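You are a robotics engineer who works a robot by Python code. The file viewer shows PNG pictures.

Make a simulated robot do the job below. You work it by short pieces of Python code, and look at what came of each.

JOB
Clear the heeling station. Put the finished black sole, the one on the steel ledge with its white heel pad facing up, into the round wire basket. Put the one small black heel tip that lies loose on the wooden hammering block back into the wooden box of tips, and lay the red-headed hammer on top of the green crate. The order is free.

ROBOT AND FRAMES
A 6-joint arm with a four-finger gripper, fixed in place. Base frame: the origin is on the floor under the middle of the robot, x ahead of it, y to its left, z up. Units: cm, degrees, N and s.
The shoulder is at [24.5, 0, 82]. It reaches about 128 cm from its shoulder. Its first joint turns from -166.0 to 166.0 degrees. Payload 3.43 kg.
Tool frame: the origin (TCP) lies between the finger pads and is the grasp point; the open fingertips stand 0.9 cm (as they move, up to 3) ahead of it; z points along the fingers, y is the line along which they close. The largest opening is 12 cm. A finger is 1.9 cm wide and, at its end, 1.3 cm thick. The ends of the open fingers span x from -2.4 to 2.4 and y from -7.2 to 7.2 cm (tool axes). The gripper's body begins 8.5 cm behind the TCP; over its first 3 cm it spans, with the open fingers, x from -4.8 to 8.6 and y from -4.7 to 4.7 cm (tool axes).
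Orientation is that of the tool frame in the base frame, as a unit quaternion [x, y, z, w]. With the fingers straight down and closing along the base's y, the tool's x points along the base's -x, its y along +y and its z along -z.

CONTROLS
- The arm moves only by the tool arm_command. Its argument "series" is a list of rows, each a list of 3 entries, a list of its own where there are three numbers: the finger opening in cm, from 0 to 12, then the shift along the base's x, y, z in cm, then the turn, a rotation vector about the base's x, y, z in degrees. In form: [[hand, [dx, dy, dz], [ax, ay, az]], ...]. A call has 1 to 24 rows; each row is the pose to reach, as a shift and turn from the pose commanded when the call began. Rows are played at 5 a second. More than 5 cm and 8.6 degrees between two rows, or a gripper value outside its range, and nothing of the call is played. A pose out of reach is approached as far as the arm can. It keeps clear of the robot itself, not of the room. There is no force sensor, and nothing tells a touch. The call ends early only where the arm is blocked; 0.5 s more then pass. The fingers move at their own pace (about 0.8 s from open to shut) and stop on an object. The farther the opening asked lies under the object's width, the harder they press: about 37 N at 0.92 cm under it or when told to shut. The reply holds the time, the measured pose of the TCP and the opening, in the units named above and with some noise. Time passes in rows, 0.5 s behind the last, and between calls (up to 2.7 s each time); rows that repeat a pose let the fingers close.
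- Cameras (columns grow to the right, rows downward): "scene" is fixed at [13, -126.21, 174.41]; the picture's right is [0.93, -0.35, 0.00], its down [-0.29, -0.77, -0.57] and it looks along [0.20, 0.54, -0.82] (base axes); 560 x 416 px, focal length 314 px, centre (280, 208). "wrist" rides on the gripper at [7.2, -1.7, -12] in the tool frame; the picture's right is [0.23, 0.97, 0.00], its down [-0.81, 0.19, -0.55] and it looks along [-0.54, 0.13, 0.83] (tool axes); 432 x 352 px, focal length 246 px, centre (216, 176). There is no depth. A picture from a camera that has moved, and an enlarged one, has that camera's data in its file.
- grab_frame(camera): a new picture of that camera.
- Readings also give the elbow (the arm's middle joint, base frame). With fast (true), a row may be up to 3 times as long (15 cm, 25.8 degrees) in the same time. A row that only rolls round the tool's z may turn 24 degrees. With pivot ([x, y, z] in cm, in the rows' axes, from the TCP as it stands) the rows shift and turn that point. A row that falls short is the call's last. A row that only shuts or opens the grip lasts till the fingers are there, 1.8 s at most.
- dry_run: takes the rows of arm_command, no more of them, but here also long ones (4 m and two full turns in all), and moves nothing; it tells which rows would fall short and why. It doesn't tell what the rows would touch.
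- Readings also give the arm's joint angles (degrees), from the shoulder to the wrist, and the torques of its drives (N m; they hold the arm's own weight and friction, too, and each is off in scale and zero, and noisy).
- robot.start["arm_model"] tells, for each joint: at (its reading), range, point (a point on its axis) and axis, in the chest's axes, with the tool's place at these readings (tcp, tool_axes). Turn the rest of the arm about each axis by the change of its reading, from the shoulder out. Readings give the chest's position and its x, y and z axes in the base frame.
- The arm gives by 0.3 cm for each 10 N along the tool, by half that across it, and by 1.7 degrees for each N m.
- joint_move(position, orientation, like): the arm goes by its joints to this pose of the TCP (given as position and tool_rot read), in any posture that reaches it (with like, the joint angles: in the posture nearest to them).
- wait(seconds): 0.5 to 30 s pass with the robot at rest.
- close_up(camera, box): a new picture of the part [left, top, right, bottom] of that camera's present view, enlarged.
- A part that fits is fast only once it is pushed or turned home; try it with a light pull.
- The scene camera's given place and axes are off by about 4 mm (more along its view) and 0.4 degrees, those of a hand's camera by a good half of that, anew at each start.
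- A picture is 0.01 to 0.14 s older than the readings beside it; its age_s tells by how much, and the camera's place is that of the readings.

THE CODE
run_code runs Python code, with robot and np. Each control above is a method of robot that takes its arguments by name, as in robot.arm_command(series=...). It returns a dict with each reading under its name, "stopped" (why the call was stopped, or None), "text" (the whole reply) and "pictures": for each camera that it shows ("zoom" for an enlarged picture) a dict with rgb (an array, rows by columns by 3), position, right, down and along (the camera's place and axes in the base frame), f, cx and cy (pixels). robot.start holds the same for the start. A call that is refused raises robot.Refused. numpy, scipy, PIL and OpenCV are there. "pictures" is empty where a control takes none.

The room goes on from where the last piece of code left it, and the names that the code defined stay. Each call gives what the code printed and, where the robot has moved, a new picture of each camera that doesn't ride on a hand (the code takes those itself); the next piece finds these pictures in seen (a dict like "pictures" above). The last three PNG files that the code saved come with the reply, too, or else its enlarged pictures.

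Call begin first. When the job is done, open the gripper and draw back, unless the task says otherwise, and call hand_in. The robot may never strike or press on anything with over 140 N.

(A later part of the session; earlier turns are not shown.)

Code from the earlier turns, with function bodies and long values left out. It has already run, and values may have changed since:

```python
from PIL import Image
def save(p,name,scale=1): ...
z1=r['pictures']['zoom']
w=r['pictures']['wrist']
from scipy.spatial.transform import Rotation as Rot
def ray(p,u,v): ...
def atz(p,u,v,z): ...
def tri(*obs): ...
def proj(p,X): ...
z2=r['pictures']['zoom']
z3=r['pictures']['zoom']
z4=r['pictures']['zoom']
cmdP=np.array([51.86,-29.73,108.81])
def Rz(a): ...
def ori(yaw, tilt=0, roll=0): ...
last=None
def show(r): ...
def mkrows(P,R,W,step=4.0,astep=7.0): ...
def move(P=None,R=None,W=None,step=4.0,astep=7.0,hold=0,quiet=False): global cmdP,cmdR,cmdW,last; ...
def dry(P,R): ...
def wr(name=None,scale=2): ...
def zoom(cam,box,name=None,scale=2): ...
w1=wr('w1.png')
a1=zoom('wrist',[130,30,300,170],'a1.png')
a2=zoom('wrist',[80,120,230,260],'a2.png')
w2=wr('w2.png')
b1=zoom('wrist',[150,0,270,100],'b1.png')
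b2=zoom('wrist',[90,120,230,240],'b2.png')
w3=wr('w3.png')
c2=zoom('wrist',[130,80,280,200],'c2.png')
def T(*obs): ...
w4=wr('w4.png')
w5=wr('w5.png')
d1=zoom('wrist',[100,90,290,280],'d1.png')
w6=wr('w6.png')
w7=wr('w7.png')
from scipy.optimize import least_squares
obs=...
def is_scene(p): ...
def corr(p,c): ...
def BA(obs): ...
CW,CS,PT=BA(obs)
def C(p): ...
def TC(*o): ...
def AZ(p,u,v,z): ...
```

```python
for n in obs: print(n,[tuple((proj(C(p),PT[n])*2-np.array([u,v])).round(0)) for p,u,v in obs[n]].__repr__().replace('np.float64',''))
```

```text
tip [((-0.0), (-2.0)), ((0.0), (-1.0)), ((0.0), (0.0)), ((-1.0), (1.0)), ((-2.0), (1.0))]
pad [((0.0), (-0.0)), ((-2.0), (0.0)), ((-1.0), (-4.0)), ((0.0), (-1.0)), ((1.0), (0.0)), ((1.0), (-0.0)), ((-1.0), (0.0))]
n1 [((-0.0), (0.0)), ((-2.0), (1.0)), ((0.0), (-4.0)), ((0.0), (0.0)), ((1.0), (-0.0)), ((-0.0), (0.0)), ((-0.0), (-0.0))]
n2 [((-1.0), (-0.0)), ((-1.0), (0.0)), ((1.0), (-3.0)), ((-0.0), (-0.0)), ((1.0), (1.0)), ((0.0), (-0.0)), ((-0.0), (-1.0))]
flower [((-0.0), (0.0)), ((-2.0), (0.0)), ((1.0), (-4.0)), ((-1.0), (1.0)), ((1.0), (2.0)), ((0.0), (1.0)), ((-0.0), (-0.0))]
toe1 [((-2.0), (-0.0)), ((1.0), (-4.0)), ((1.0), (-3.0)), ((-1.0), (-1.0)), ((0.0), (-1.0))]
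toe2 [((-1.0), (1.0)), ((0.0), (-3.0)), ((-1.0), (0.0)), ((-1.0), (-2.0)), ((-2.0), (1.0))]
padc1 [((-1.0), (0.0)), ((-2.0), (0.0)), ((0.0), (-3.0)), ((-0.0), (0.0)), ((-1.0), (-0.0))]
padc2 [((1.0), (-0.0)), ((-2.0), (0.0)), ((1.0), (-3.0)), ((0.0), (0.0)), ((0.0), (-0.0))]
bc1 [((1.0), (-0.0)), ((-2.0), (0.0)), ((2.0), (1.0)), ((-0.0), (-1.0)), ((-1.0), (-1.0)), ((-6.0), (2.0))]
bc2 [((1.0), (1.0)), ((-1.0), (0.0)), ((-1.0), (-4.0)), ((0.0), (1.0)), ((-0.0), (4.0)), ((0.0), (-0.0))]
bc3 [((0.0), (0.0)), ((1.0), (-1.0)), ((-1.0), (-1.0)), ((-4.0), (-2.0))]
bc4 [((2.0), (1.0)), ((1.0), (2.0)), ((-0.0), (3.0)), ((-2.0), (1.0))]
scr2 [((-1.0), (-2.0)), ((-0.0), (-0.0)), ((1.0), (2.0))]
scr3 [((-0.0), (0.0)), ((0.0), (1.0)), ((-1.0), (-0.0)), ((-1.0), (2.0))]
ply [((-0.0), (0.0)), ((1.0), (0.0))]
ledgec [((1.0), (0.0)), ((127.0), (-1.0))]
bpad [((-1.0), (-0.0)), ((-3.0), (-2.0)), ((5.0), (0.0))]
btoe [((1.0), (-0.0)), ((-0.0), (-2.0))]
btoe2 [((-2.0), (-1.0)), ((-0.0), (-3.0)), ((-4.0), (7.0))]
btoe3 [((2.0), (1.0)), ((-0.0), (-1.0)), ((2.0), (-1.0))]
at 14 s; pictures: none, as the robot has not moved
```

```python
del obs['ledgec']
CW,CS,PT=BA(obs)
for k,v in PT.items(): print(k,v)
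rim=[(z2,245,265),(z2,842,340),(z2,470,110),(z2,600,487),(z2,330,408),(z2,760,460),(z2,740,183),
(w6,143,180),(w6,597,200),(w6,380,421),(w6,545,345),(w6,550,68),(w6,185,55),(w5,548,390),(w5,320,214),(w5,450,243),(w4,521,370),(w4,600,207),(w4,760,107),(w7,316,350),(w7,200,177),(w7,60,108)]
def f(x): return [np.linalg.norm(atz(C(p),u/2,v/2,x[2])[:2]-x[:2])-x[3] for p,u,v in rim]
s=least_squares(f,[102,-33,82,19]);print(s.x,s.fun.round(1))
print('ham face',TC((a1,238,388),(z4,768,460),(b1,265,130)))
print('ham neck',TC((a1,197,258),(z4,697,548)))
print('peen',TC((a1,66,130),(z4,665,636),(w1,284,112)))
print('block c',TC((a1,712,450),(w2,614,88),(z4,540,170)),TC((a1,372,636),(b1,490,686),(z4,930,310)))
for z in (69,69.5,70): print(z,'ledge edge',AZ(z4,1095,0,z),AZ(z4,750,740,z),AZ(a1,0,245,z),AZ(a1,360,703,z),AZ(w7,500,322,z),AZ(w7,770,236,z),AZ(w4,305,0,z))
```

```text
cw [ 0.18 -0.09  0.09  0.08 -0.25 -0.18] cs [-0.31  0.38 -0.06  0.14  0.29 -0.43] rms 0.6
tip [ 61.82 -45.99  67.45]
pad [ 81.62 -46.42  76.04]
n1 [ 85.03 -49.74  73.95]
n2 [ 87.09 -51.77  72.23]
flower [ 92.74 -57.33  69.43]
toe1 [ 95.32 -62.38  69.79]
toe2 [ 98.43 -59.3   69.76]
padc1 [ 83.12 -50.18  74.65]
padc2 [ 85.42 -47.89  74.66]
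bc1 [ 75.69 -50.43  75.75]
bc2 [ 84.17 -57.56  75.87]
bc3 [ 74.55 -69.18  75.4 ]
bc4 [ 66.16 -61.76  76.24]
scr2 [ 54.97 -56.    62.09]
scr3 [ 55.75 -27.1   61.93]
ply [150.21 -12.01  70.17]
bpad [113.16 -33.63  76.75]
btoe [117.36 -40.81  75.52]
btoe2 [ 94.04 -40.82  78.28]
btoe3 [ 90.71 -38.83  79.79]
[107.19203892 -31.28284174  78.10968088  20.03174278] [-0.   0.1  0.1 -0.4  0.3  0.2  0.4 -0.3 -0.1  0.1 -0.6  0.1 -0.2 -0.2
 -0.1  0.  -0.2  0.2  0.3  0.2  0.2 -0.1]
ham face (array([ 59.55, -51.35,  69.27]), [0.07, 0.03, 0.04])
ham neck (array([ 55.84, -53.46,  68.46]), [0.15, 0.15])
peen (array([ 52.55, -57.65,  70.14]), [0.13, 0.22, 0.09])
block c (array([ 58.66, -33.61,  66.67]), [0.04, 0.06, 0.07]) (array([ 69.61, -44.63,  66.19]), [0.17, 0.14, 0.08])
69 ledge edge [ 80.98 -34.84  69.  ] [ 54.09 -61.86  69.  ] [ 56.63 -59.77  69.  ] [ 71.44 -44.68  69.  ] [ 71.79 -43.98  69.  ] [ 52.66 -62.55  69.  ] [ 66.91 -49.05  69.  ]
69.5 ledge edge [ 80.66 -35.28  69.5 ] [ 53.9  -62.17  69.5 ] [ 56.49 -59.63  69.5 ] [ 71.12 -44.71  69.5 ] [ 71.98 -44.22  69.5 ] [ 53.06 -62.58  69.5 ] [ 66.98 -48.97  69.5 ]
70 ledge edge [ 80.34 -35.71  70.  ] [ 53.71 -62.47  70.  ] [ 56.35 -59.49  70.  ] [ 70.81 -44.75  70.  ] [ 72.17 -44.45  70.  ] [ 53.47 -62.61  70.  ] [ 67.05 -48.88  70.  ]
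at 14 s; pictures: none, as the robot has not moved
```

```python
move([45,-50,100],ori(-40))
e0=wr('e0.png')
move([0,-72,88],ori(-90))
e1=wr('e1.png')
```

```text
t 18.5 pos [44.8, -50.02, 100.09] w 11.94 stopped None q [69.6, -0.5, 0.0, 98.8, 0.9, 89.4, -29.5] tq [-0.07, -20.07, -1.05, -17.22, -0.27, 0.1, -0.19]
t 22.2 pos [-0.25, -72.1, 88.11] w 11.94 stopped None q [110.1, 29.4, 0.0, 107.2, 0.9, 90.0, -20.1] tq [-0.29, -37.82, -1.14, -16.44, -0.2, 0.09, -0.17]
at 22 s; pictures: scene, e0.png, e1.png
```

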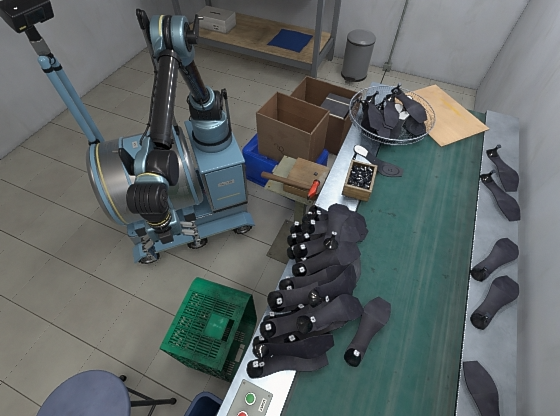

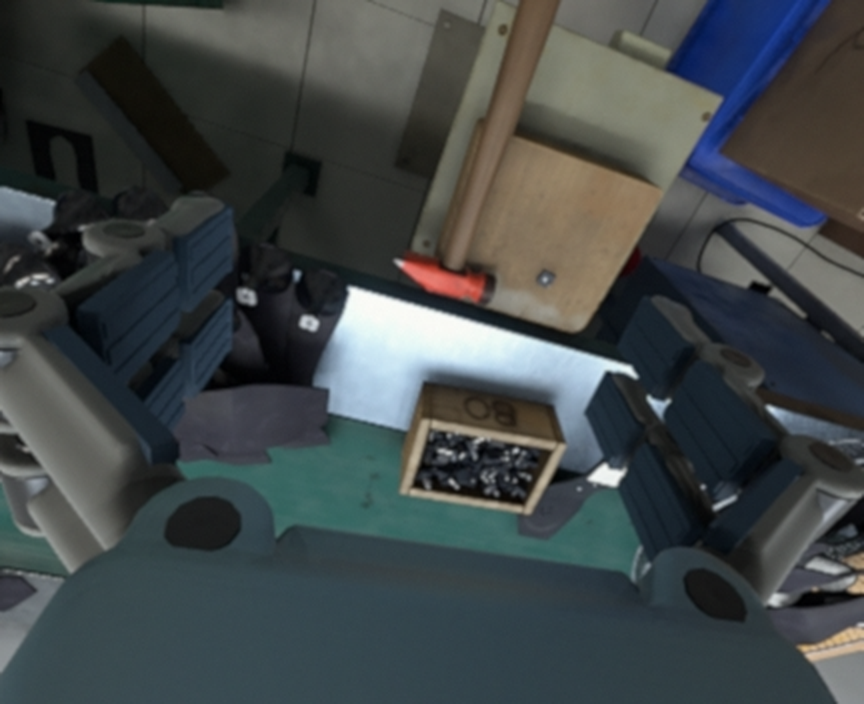

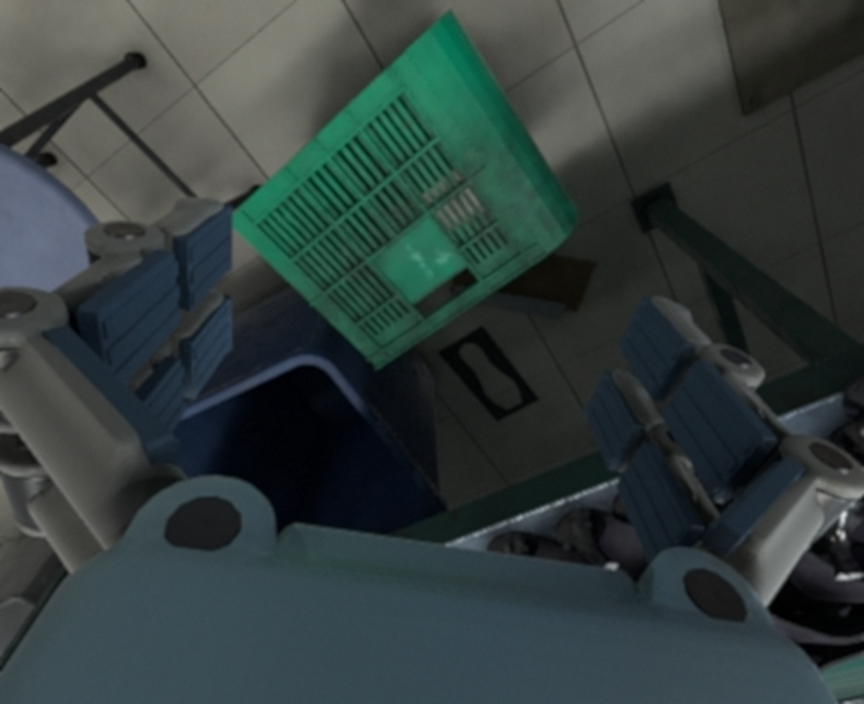

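```python
e2=zoom('wrist',[105,0,305,190],'e2.png')
F={}
ims=[]
for wv in (8,5,3,1.5,0):
    move(W=wv,hold=4)
    F[wv]=(zoom('wrist',[130,100,330,280]),zoom('scene',[120,195,200,275]),last)
rowsA=np.hstack([F[k][0]['rgb'] for k in (8,5,3)]);rowsB=np.hstack([F[k][0]['rgb'] for k in (1.5,0,0)])
Image.fromarray(np.vstack([rowsA,rowsB])).save('fing.png')
rowsA=np.hstack([F[k][1]['rgb'] for k in (8,5,3)]);rowsB=np.hstack([F[k][1]['rgb'] for k in (1.5,0,0)])
Image.fromarray(np.vstack([rowsA,rowsB])).save('fing2.png')
```

```text
t 24.4 pos [-0.25, -72.11, 88.06] w 7.97 stopped None q [110.1, 29.4, 0.0, 107.3, 0.8, 89.9, -20.1] tq [0.39, -37.3, -1.25, -16.74, -0.24, 0.19, -0.2]
t 25.8 pos [-0.42, -72.17, 87.93] w 4.96 stopped None q [110.1, 29.4, 0.0, 107.3, 0.8, 89.9, -20.1] tq [0.39, -37.6, -1.35, -16.44, -0.24, 0.11, -0.19]
t 27.2 pos [-0.45, -72.22, 87.9] w 2.96 stopped None q [110.1, 29.5, 0.0, 107.3, 0.7, 89.9, -20.1] tq [0.2, -37.22, -1.34, -16.75, -0.22, 0.11, -0.17]
t 28.6 pos [-0.45, -72.18, 87.98] w 1.52 stopped None q [110.1, 29.4, 0.0, 107.2, 0.7, 89.8, -20.1] tq [0.43, -37.5, -0.89, -16.51, -0.25, 0.09, -0.17]
t 30.0 pos [-0.5, -72.04, 87.97] w 0.02 stopped None q [110.1, 29.4, 0.0, 107.3, 0.6, 89.8, -20.1] tq [0.14, -37.25, -1.34, -16.79, -0.26, 0.11, -0.18]
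at 30 s; pictures: scene, e2.png, fing.png, fing2.png
```

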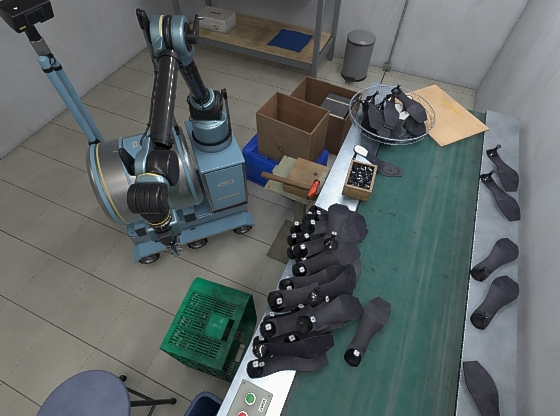

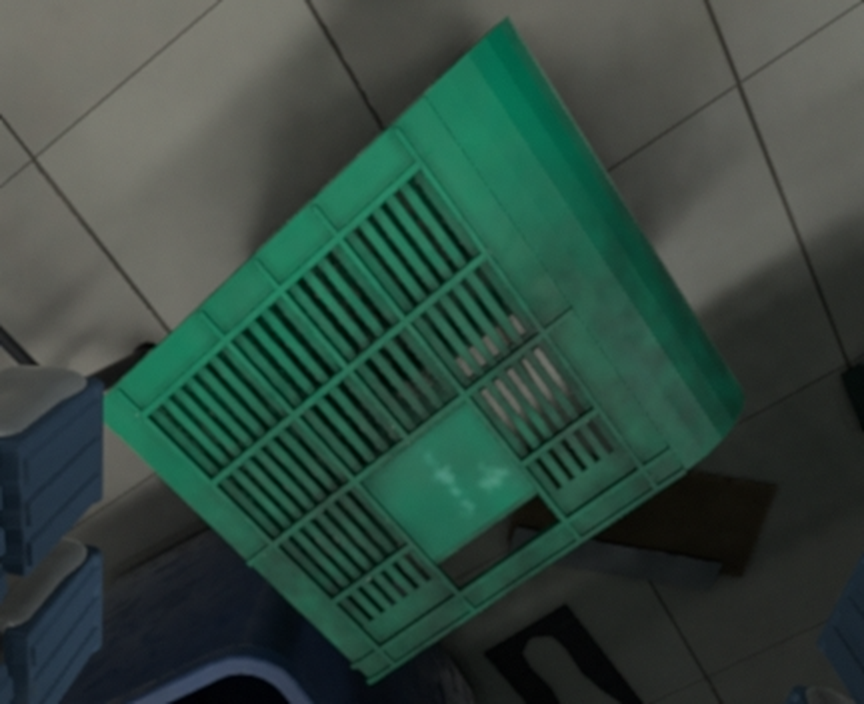

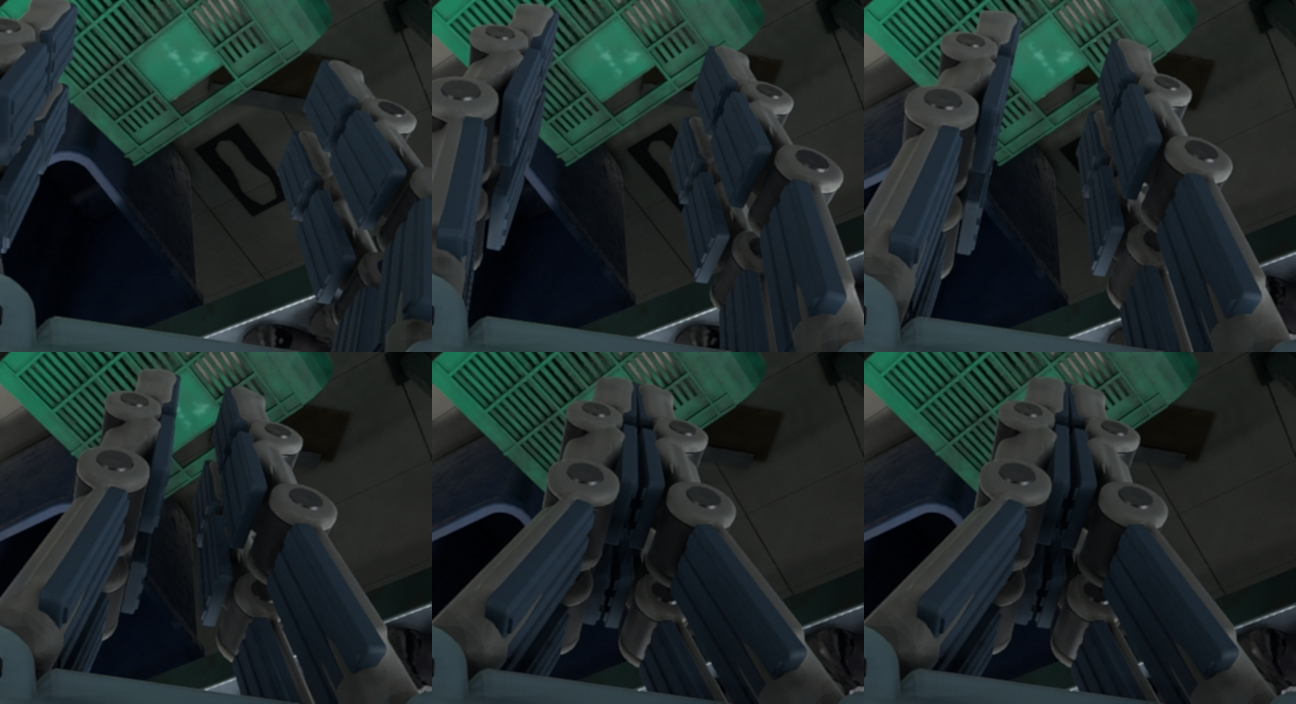

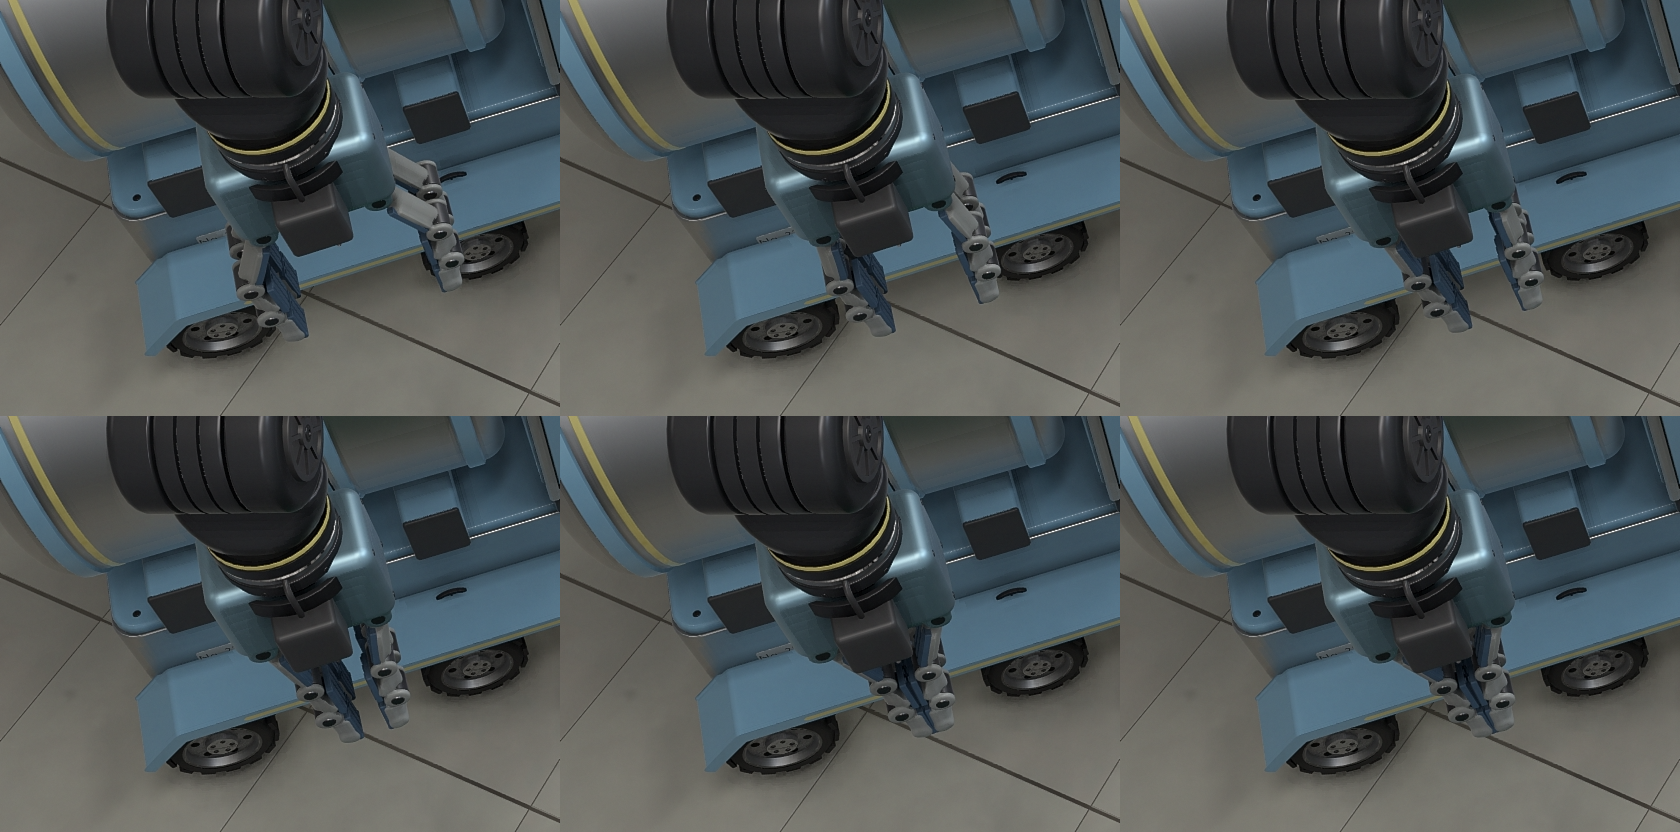

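```python
def tool_ray(p,r,u,v):
    o,d=ray(C(p),u,v); Rm=Rot.from_quat(r['tool_rot']).as_matrix()
    return Rm.T@(o-np.array(r['position'])),Rm.T@d
for wv,pts in {8:[(328,60)],5:[(279,45),(125,10)],3:[(249,39),(155,17)],1.5:[(226,34),(179,24)],0:[(206,31)]}.items():
    for u,v in pts:
        o,d=tool_ray(F[wv][0],F[wv][2],u,v); print(wv,o.round(2),(o+d*(2.4-o[0])/d[0]).round(2))
for u,v in [(646,298),(231,207),(610,372),(231,297)]:
    o,d=tool_ray(w1,{'position':[52.2,-46.03,100.15],'tool_rot':[0,1,0,0]},u/2,v/2); print(12,(o+d*(2.4-o[0])/d[0]).round(2),(o+d*(-0.5-o[0])/d[0]).round(2))
# scene check on the far finger tips
for wv,pts in {8:[(307,337),(445,291)],3:[(1471-1120,329),(1525-1120,309)],0:[(932-560,735-416)]}.items():
    for u,v in pts:
        o,d=tool_ray(F[wv][1],F[wv][2],u,v); print('scene',wv,(o+d*(-2.4-o[0])/d[0]).round(2))
print('crate')
for o in [((e2,104,392),(z3,192,555)),((e2,368,684),(z3,597,705)),((e2,420,168),(z3,413,175)),((e2,146,415),(z3,246,522)),((e2,470,397),(z3,538,318)),((e2,360,480),(z3,480,458)),((e2,538,493),(z3,655,360)),((e2,438,565),(z3,600,497)),((e2,686,470),(z3,770,250)),((e2,507,17),(z3,442,81))]:
    print(TC(*o))
```

```text
8 [  7.45  -1.97 -11.96] [2.4  3.91 2.87]
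5 [  7.55  -1.61 -12.07] [2.4  2.68 3.34]
5 [  7.55  -1.61 -12.07] [ 2.4  -2.53  3.36]
3 [  7.55  -1.64 -12.08] [2.4  1.62 3.25]
3 [  7.55  -1.64 -12.08] [ 2.4  -1.55  3.31]
1.5 [  7.6   -1.71 -12.07] [2.4  0.76 3.37]
1.5 [  7.6   -1.71 -12.07] [ 2.4  -0.83  3.3 ]
0 [  7.45  -1.69 -12.02] [2.4  0.03 2.82]
12 [2.4  6.34 1.55] [-0.5  10.73  9.03]
12 [ 2.4  -6.1   1.45] [-0.5  -8.55  8.89]
12 [ 2.4   3.6  -3.23] [-0.5   6.49  1.63]
12 [ 2.4  -4.52 -3.26] [-0.5  -6.11  1.58]
scene 8 [-2.4  -4.55  3.42]
scene 8 [-2.4   3.83  3.27]
scene 3 [-2.4  -1.87  3.79]
scene 3 [-2.4   1.48  3.49]
scene 0 [-2.4 -0.5  3.8]
crate
(array([-20.86, -87.55,  43.3 ]), [0.21, 0.21])
(array([  -0.81, -104.  ,   46.01]), [0.02, 0.02])
(array([ -3.88, -70.54,  45.52]), [0.12, 0.12])
(array([-17.36, -87.5 ,  45.54]), [0.04, 0.04])
(array([  1.42, -82.  ,  45.31]), [0.22, 0.22])
(array([ -3.97, -88.79,  45.31]), [0.02, 0.02])
(array([  7.25, -87.02,  45.4 ]), [0.06, 0.06])
(array([  2.11, -93.48,  45.63]), [0.0, 0.0])
(array([ 15.77, -83.22,  45.83]), [0.11, 0.11])
(array([ -1.08, -63.07,  41.61]), [0.27, 0.27])
at 30 s; pictures: none, as the robot has not moved
```

```python
move([42,-42,90],ori(-40),W=6)
h1=wr('h1.png')
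move([52,-50,82],ori(-40),W=6,hold=2)
h2=wr('h2.png')
```

```text
t 33.3 pos [41.59, -41.87, 90.13] w 5.92 stopped None q [69.5, -7.3, 0.0, 111.8, 0.6, 89.7, -29.4] tq [-0.14, -15.66, -1.08, -15.8, -0.31, 0.16, -0.22]
t 35.2 pos [51.75, -50.1, 82.06] w 5.92 stopped None q [62.7, 10.7, 0.0, 122.8, 0.7, 89.7, -22.5] tq [0.26, -25.03, -1.33, -14.69, -0.2, 0.2, -0.23]
at 35 s; pictures: scene, h1.png, h2.png
```

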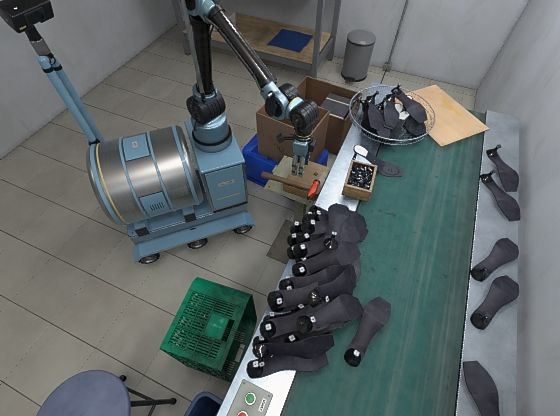

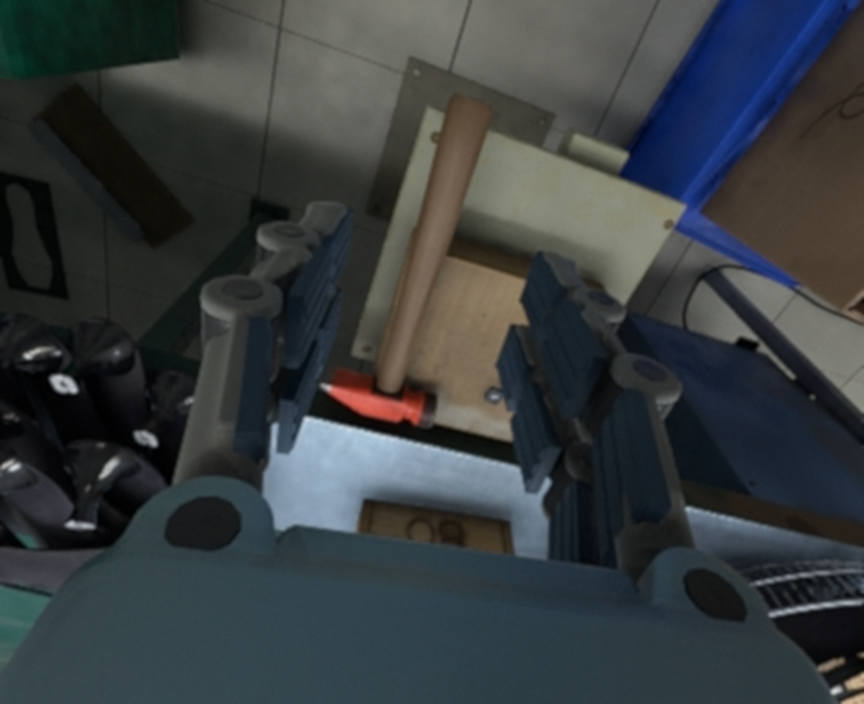

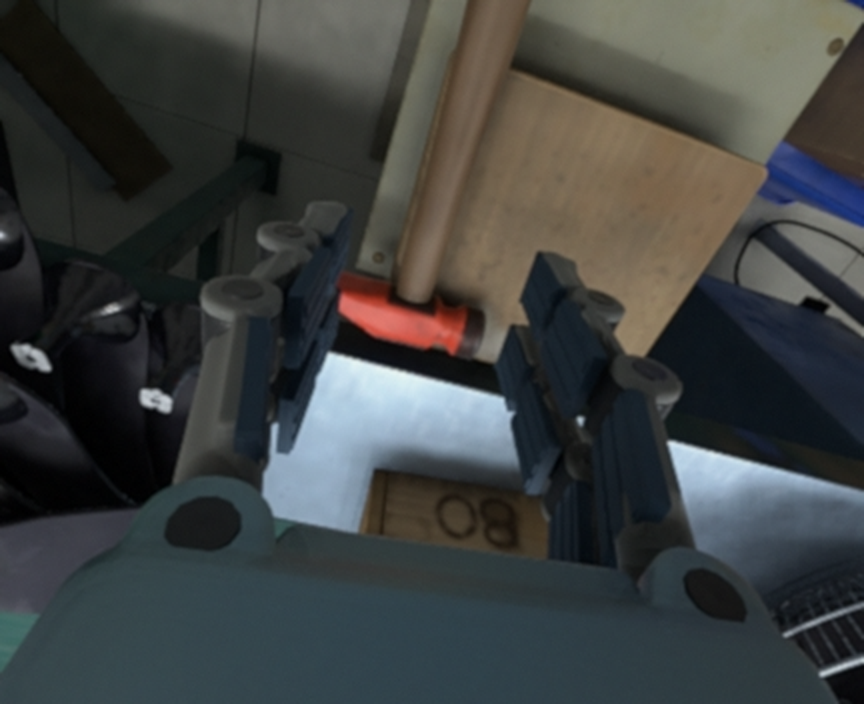

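```python
print('end',TC((h1,471,100),(z4,90,380)))
for z in (68,68.5,69):
    print(z,[AZ(h2,u,v,z) for u,v in [(415,290),(455,150),(498,0)]],[AZ(h1,u,v,z) for u,v in [(389,385),(432,245),(469,110)]],[AZ(z4,u,v,z) for u,v in [(690,546),(400,464),(110,382)]])
print('widths',np.linalg.norm(AZ(h2,397,280,68.4)-AZ(h2,436,290,68.4)),np.linalg.norm(AZ(h2,432,145,68.4)-AZ(h2,480,157,68.4)),np.linalg.norm(AZ(h2,467,0,68.4)-AZ(h2,526,14,68.4)))
print('blockcorner',TC((h2,767,171),(a1,712,450),(z4,540,170)))
print('screws',TC((h2,379,258),(a1,160,185),(z4,685,720)),TC((h2,835,47),(z4,404,161),(h1,668,224)))
```

```text
end (array([ 39.22, -37.85,  67.23]), [0.05, 0.05])
68 [array([ 55.91, -53.23,  68.  ]), array([ 49.98, -47.82,  68.  ]), array([ 45.31, -43.55,  68.  ])] [array([ 56.11, -53.33,  68.  ]), array([ 46.47, -44.28,  68.  ]), array([ 39.62, -38.21,  68.  ])] [array([ 55.99, -52.98,  68.  ]), array([ 47.93, -46.01,  68.  ]), array([ 39.62, -38.83,  68.  ])]
68.5 [array([ 55.7, -53.1,  68.5]), array([ 49.89, -47.8 ,  68.5 ]), array([ 45.31, -43.61,  68.5 ])] [array([ 55.8 , -53.11,  68.5 ]), array([ 46.3 , -44.19,  68.5 ]), array([ 39.55, -38.21,  68.5 ])] [array([ 55.78, -53.32,  68.5 ]), array([ 47.76, -46.38,  68.5 ]), array([ 39.5 , -39.24,  68.5 ])]
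69 [array([ 55.49, -52.97,  69.  ]), array([ 49.79, -47.77,  69.  ]), array([ 45.3 , -43.66,  69.  ])] [array([ 55.49, -52.89,  69.  ]), array([ 46.13, -44.1 ,  69.  ]), array([ 39.48, -38.21,  69.  ])] [array([ 55.58, -53.67,  69.  ]), array([ 47.6 , -46.76,  69.  ]), array([ 39.37, -39.65,  69.  ])]
widths 2.307292785929002 2.4416797496805334 2.6022490272838987
blockcorner (array([ 58.59, -33.64,  66.87]), [0.12, 0.06, 0.07])
screws (array([ 55.08, -55.91,  61.94]), [0.08, 0.06, 0.04]) (array([ 55.86, -26.93,  61.75]), [0.03, 0.02, 0.01])
at 35 s; pictures: none, as the robot has not moved
```

```python
move([53.5,-50.85,75],ori(-42.7),W=5.5,step=3)
move([53.5,-50.85,70.4],ori(-42.7),W=5.5,step=1.2,hold=2)
h3=wr('h3.png')
zs=zoom('scene',[265,140,345,210],'zs.png')
```

```text
t 36.3 pos [53.27, -50.68, 75.04] w 5.54 stopped None q [61.4, 17.3, 0.0, 131.9, 0.4, 89.7, -18.9] tq [0.64, -27.58, -1.33, -13.19, -0.23, 0.13, -0.23]
t 37.5 pos [53.4, -50.65, 70.34] w 5.54 stopped None q [61.5, 21.5, 0.0, 138.1, 0.5, 89.6, -18.9] tq [-0.19, -28.32, -1.35, -11.96, -0.33, 0.21, -0.2]
at 38 s; pictures: scene, h3.png, zs.png
```

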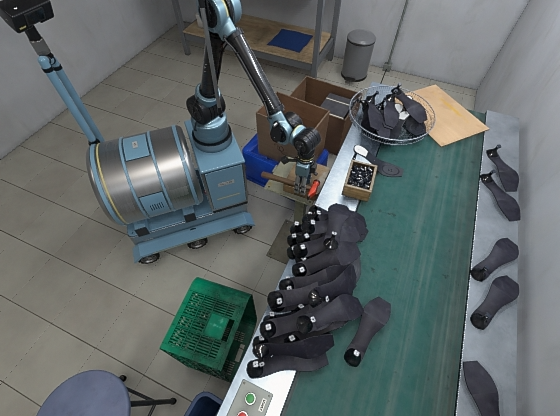

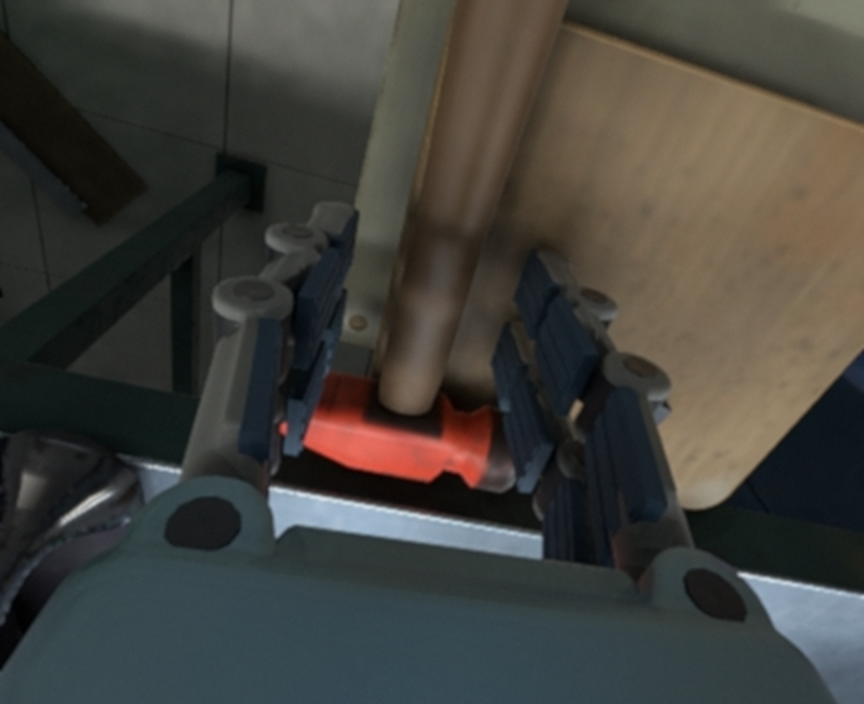

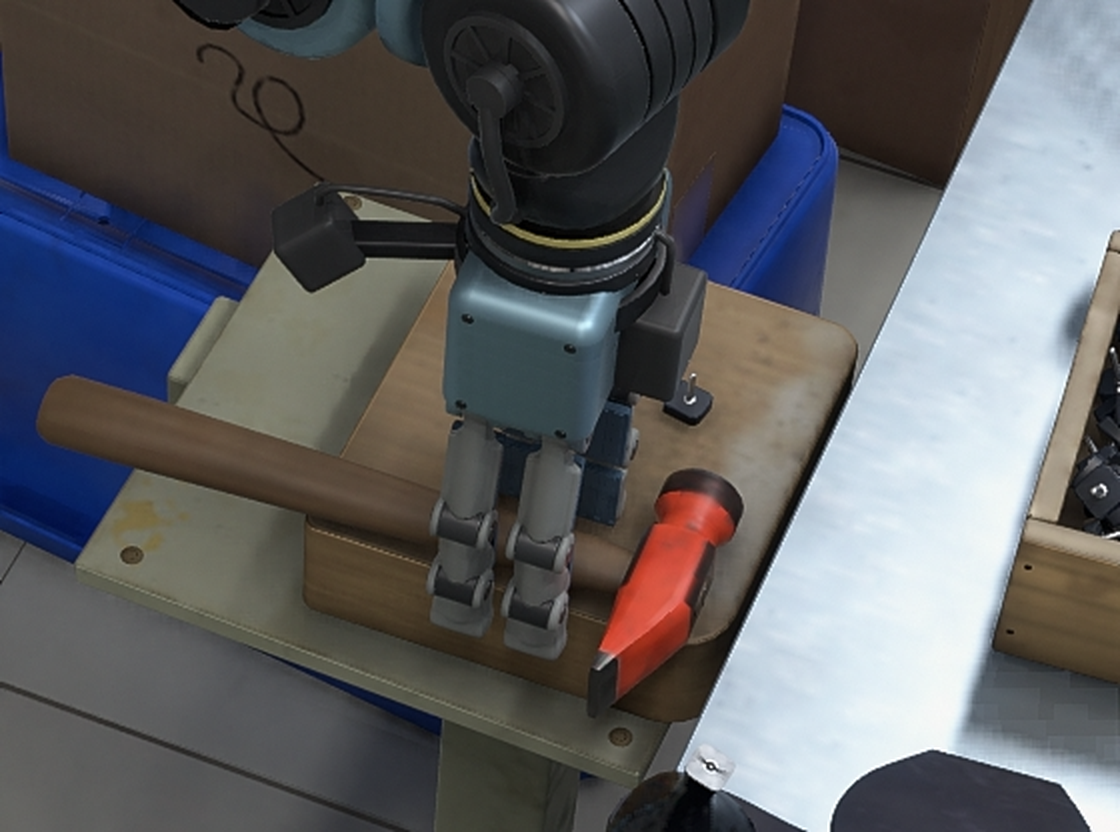

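```python
move([53.45,-50.9,70.2],W=3.4,hold=2)
move(W=2.5,hold=1)
move(W=0,hold=4)
h4=wr('h4.png')
move(cmdP+[0,0,3],step=1,hold=2)
h5=wr('h5.png')
zs=zoom('scene',[265,140,345,210],'zs.png')
```

```text
t 38.2 pos [53.36, -50.68, 70.39] w 3.48 stopped None q [61.7, 21.5, 0.0, 138.1, 0.9, 89.7, -19.2] tq [0.92, -26.9, -1.27, -10.78, -0.83, -0.47, -0.18]
t 39.0 pos [53.23, -50.84, 70.45] w 2.46 stopped None q [61.7, 21.5, 0.0, 138.1, 0.7, 89.6, -19.1] tq [-0.05, -27.36, -1.37, -10.3, -0.55, -0.14, -0.15]
t 40.4 pos [53.24, -50.84, 70.44] w 2.32 stopped None q [61.7, 21.6, 0.0, 138.1, 0.9, 89.7, -19.1] tq [1.4, -27.16, -1.35, -10.55, -0.86, -0.21, -0.21]
t 41.5 pos [53.13, -50.89, 73.2] w 2.27 stopped None q [61.7, 19.0, 0.0, 134.3, 0.6, 89.8, -19.1] tq [-0.07, -28.11, -1.28, -13.81, -0.16, 0.03, -0.19]
at 42 s; pictures: scene, h4.png, h5.png, zs.png
```

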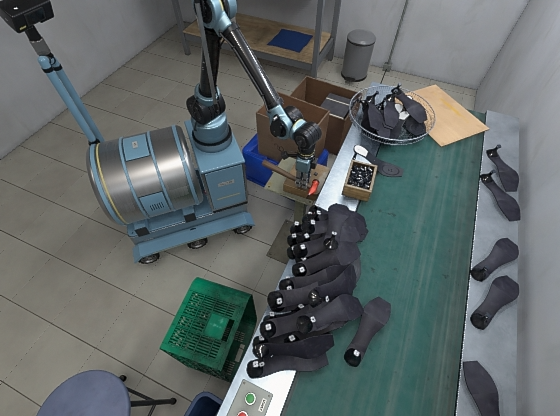

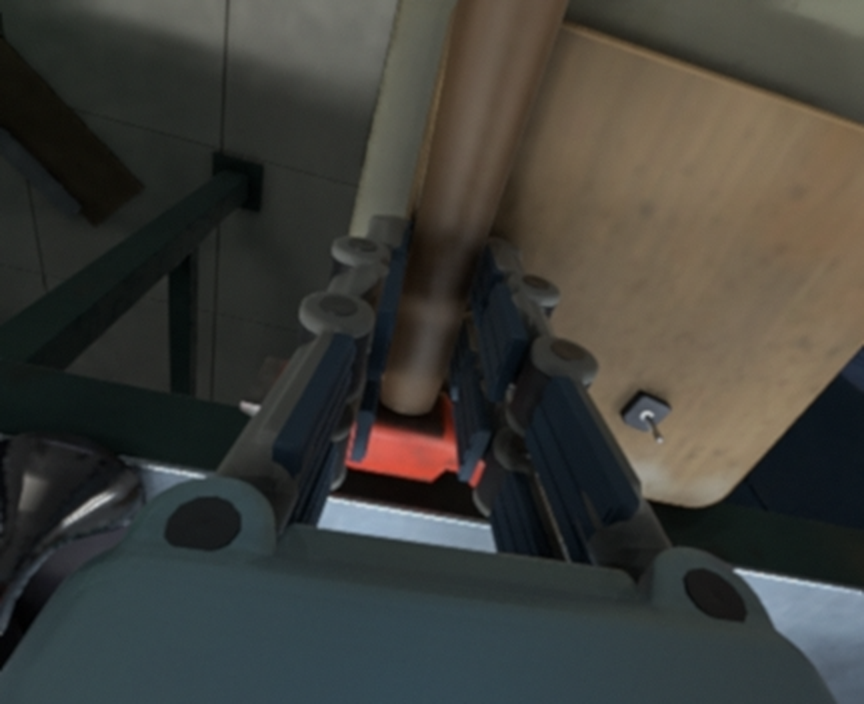

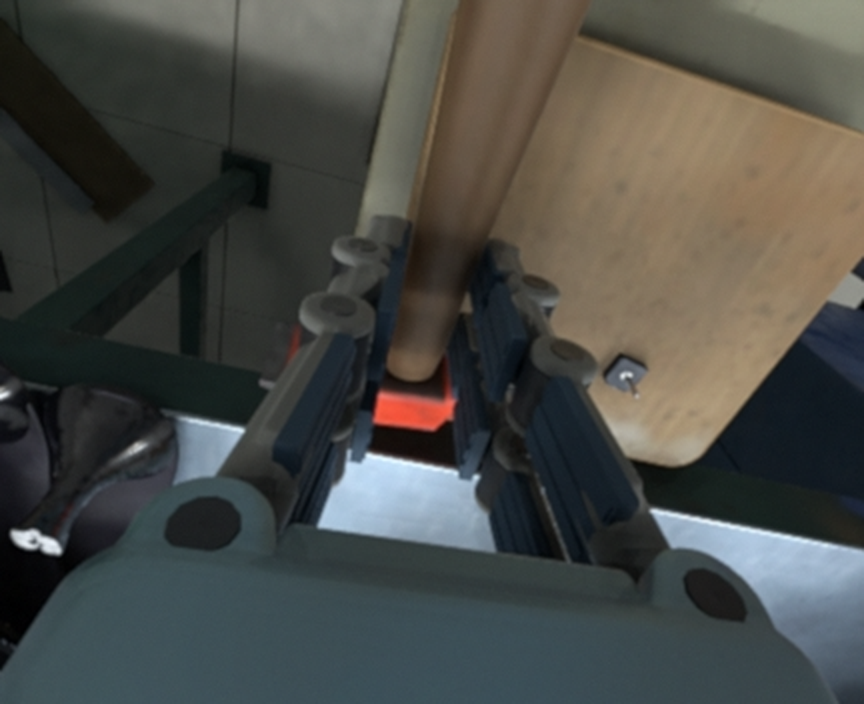

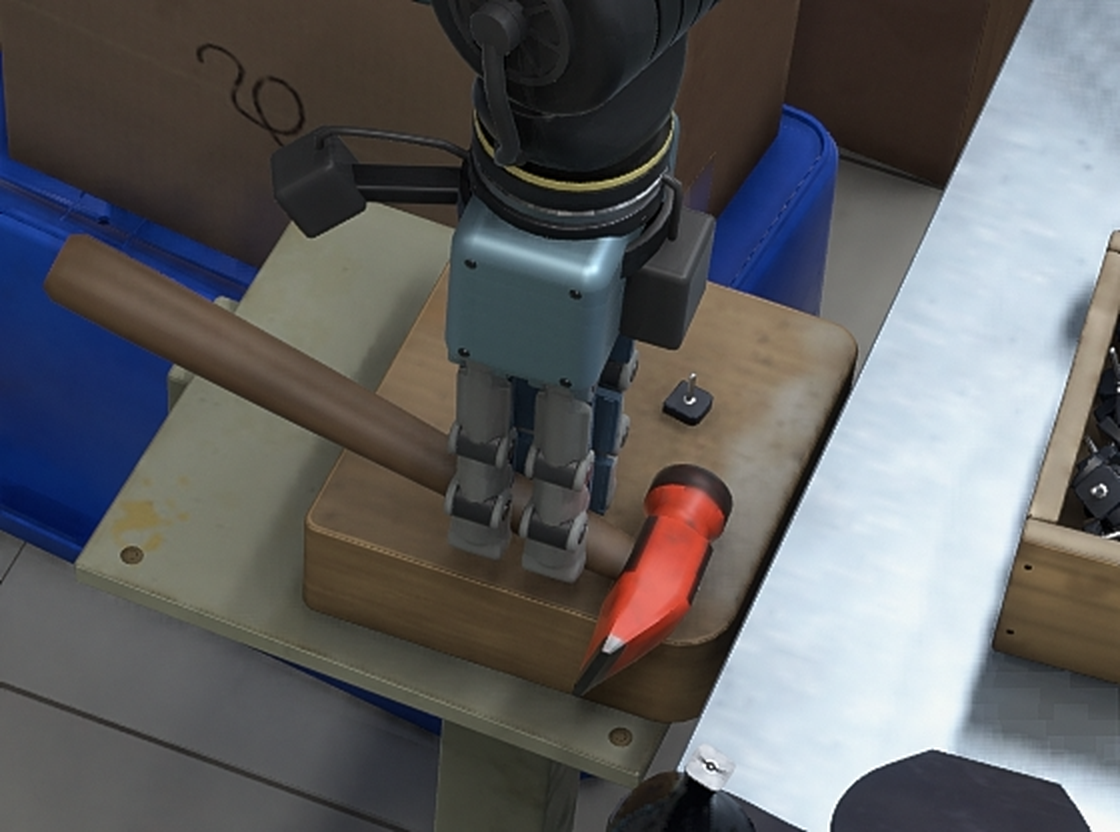

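```python
h6=zoom('wrist',[165,95,275,225],'h6.png')
zs2=zoom('scene',[285,165,330,205],'zs2.png')
print(robot.wait(seconds=1)['text'])
```

```text
time: 42.5
position: [53.14, -50.9, 73.2]
tool_rot: [0.363, 0.932, 0.001, -0.001]
width: 2.27
joint angles: [61.7, 19.0, 0.0, 134.3, 0.6, 89.8, -19.1]
joint torques: [0.08, -28.41, -1.27, -13.93, -0.21, 0.01, -0.19]
elbow: [32.21, -14.27, 128.99]
chest position: [25.72, -0.0, 81.62]
chest axes: [[0.9999, 0.0, -0.0134], [0.0, 1.0, 0.0001], [0.0134, -0.0001, 0.9999]]
at 43 s; pictures: scene, h6.png, zs2.png
```

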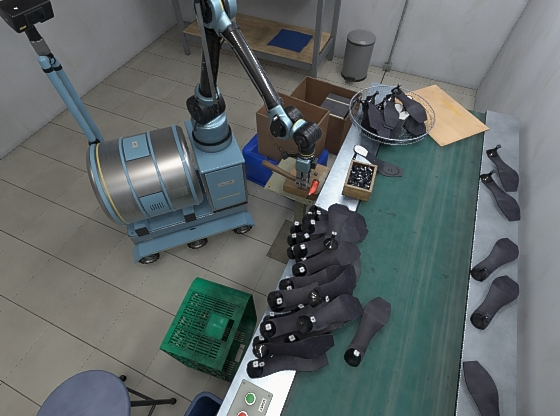

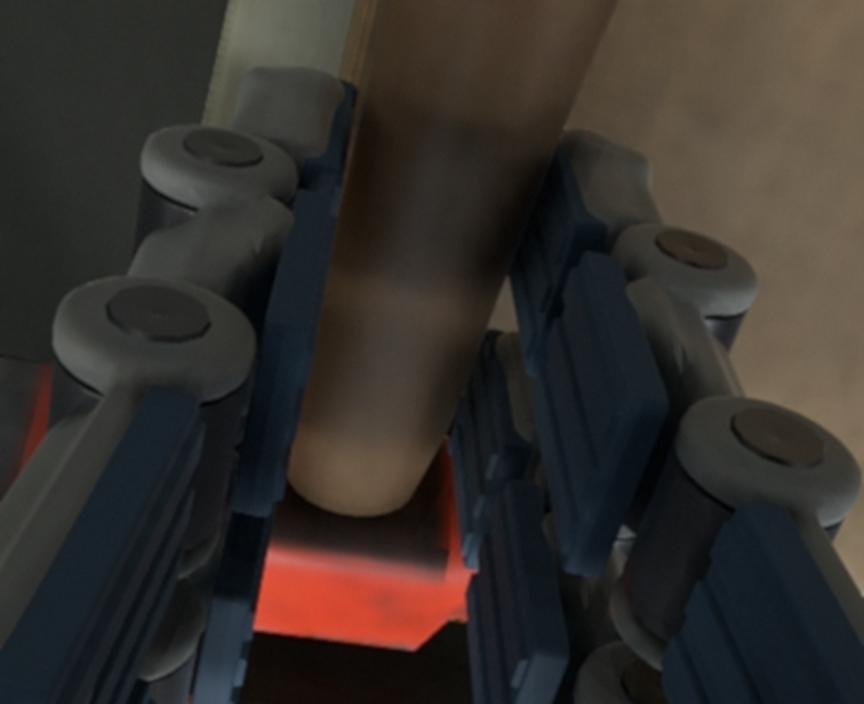

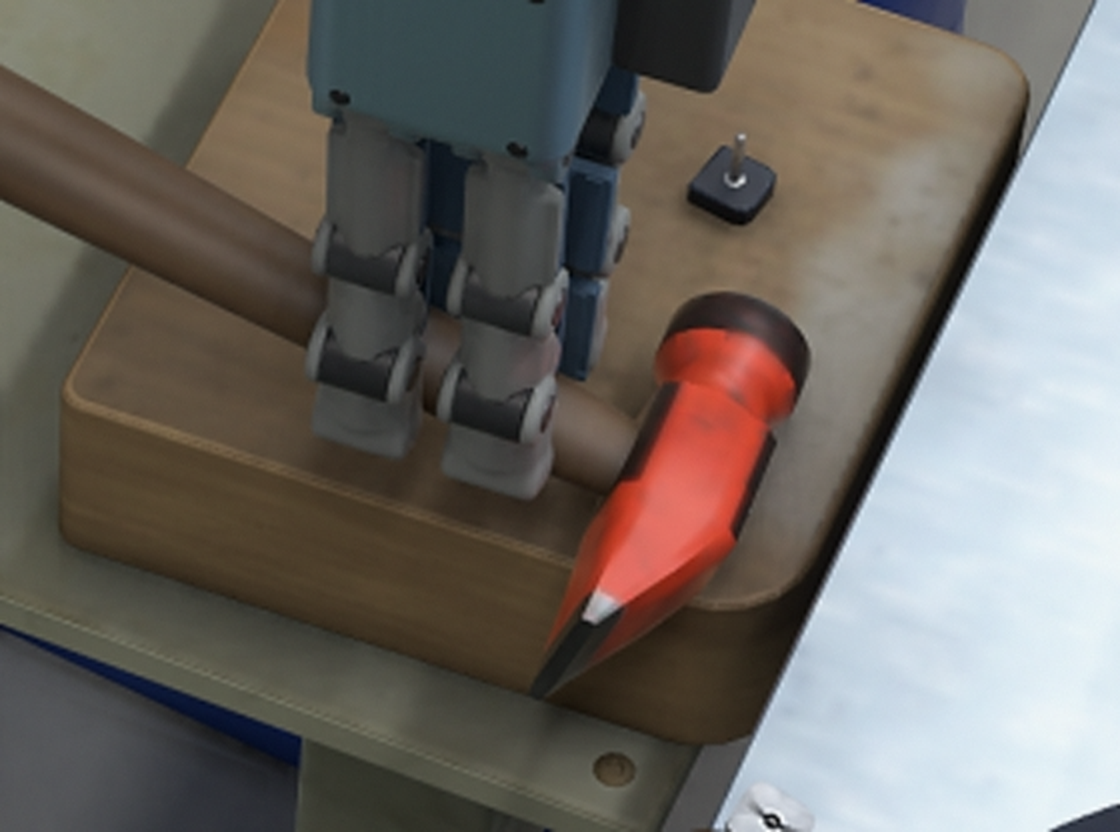

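```python
move([53.45,-50.9,70.55],step=0.7,hold=2)
move(W=2.8,hold=2)
move(W=5.5,hold=2)
move([53.45,-50.9,75],step=1.5)
move([57,-53,86],ori(-42.7),W=12,hold=2)
h7=wr('h7.png')
zs=zoom('scene',[255,145,345,210],'zs.png')
h8=zoom('wrist',[150,60,300,190],'h8.png')
```

```text
t 43.9 pos [53.21, -50.79, 70.7] w 2.27 stopped None q [61.8, 21.1, 0.0, 137.9, 1.0, 89.3, -19.2] tq [1.24, -27.76, -1.36, -12.25, -0.68, 0.06, -0.08]
t 45.1 pos [53.02, -50.85, 70.55] w 2.81 stopped None q [61.7, 21.4, 0.0, 137.9, 0.7, 89.7, -19.2] tq [-0.14, -28.68, -1.23, -11.75, -0.27, 0.13, -0.16]
t 46.1 pos [53.01, -50.81, 70.56] w 5.53 stopped None q [61.7, 21.3, 0.0, 137.9, 0.6, 89.7, -19.1] tq [0.08, -28.21, -1.15, -11.96, -0.24, 0.11, -0.19]
t 47.3 pos [53.13, -50.87, 75.1] w 5.53 stopped None q [61.8, 17.4, 0.0, 131.8, 0.6, 89.7, -19.2] tq [-0.4, -27.25, -1.44, -13.19, -0.32, 0.01, -0.18]
t 48.5 pos [56.79, -52.98, 85.96] w 12.03 stopped None q [59.9, 13.4, 0.0, 116.0, 0.7, 89.5, -17.5] tq [0.58, -27.86, -1.2, -15.32, -0.2, 0.05, -0.24]
at 48 s; pictures: scene, h7.png, zs.png, h8.png
```

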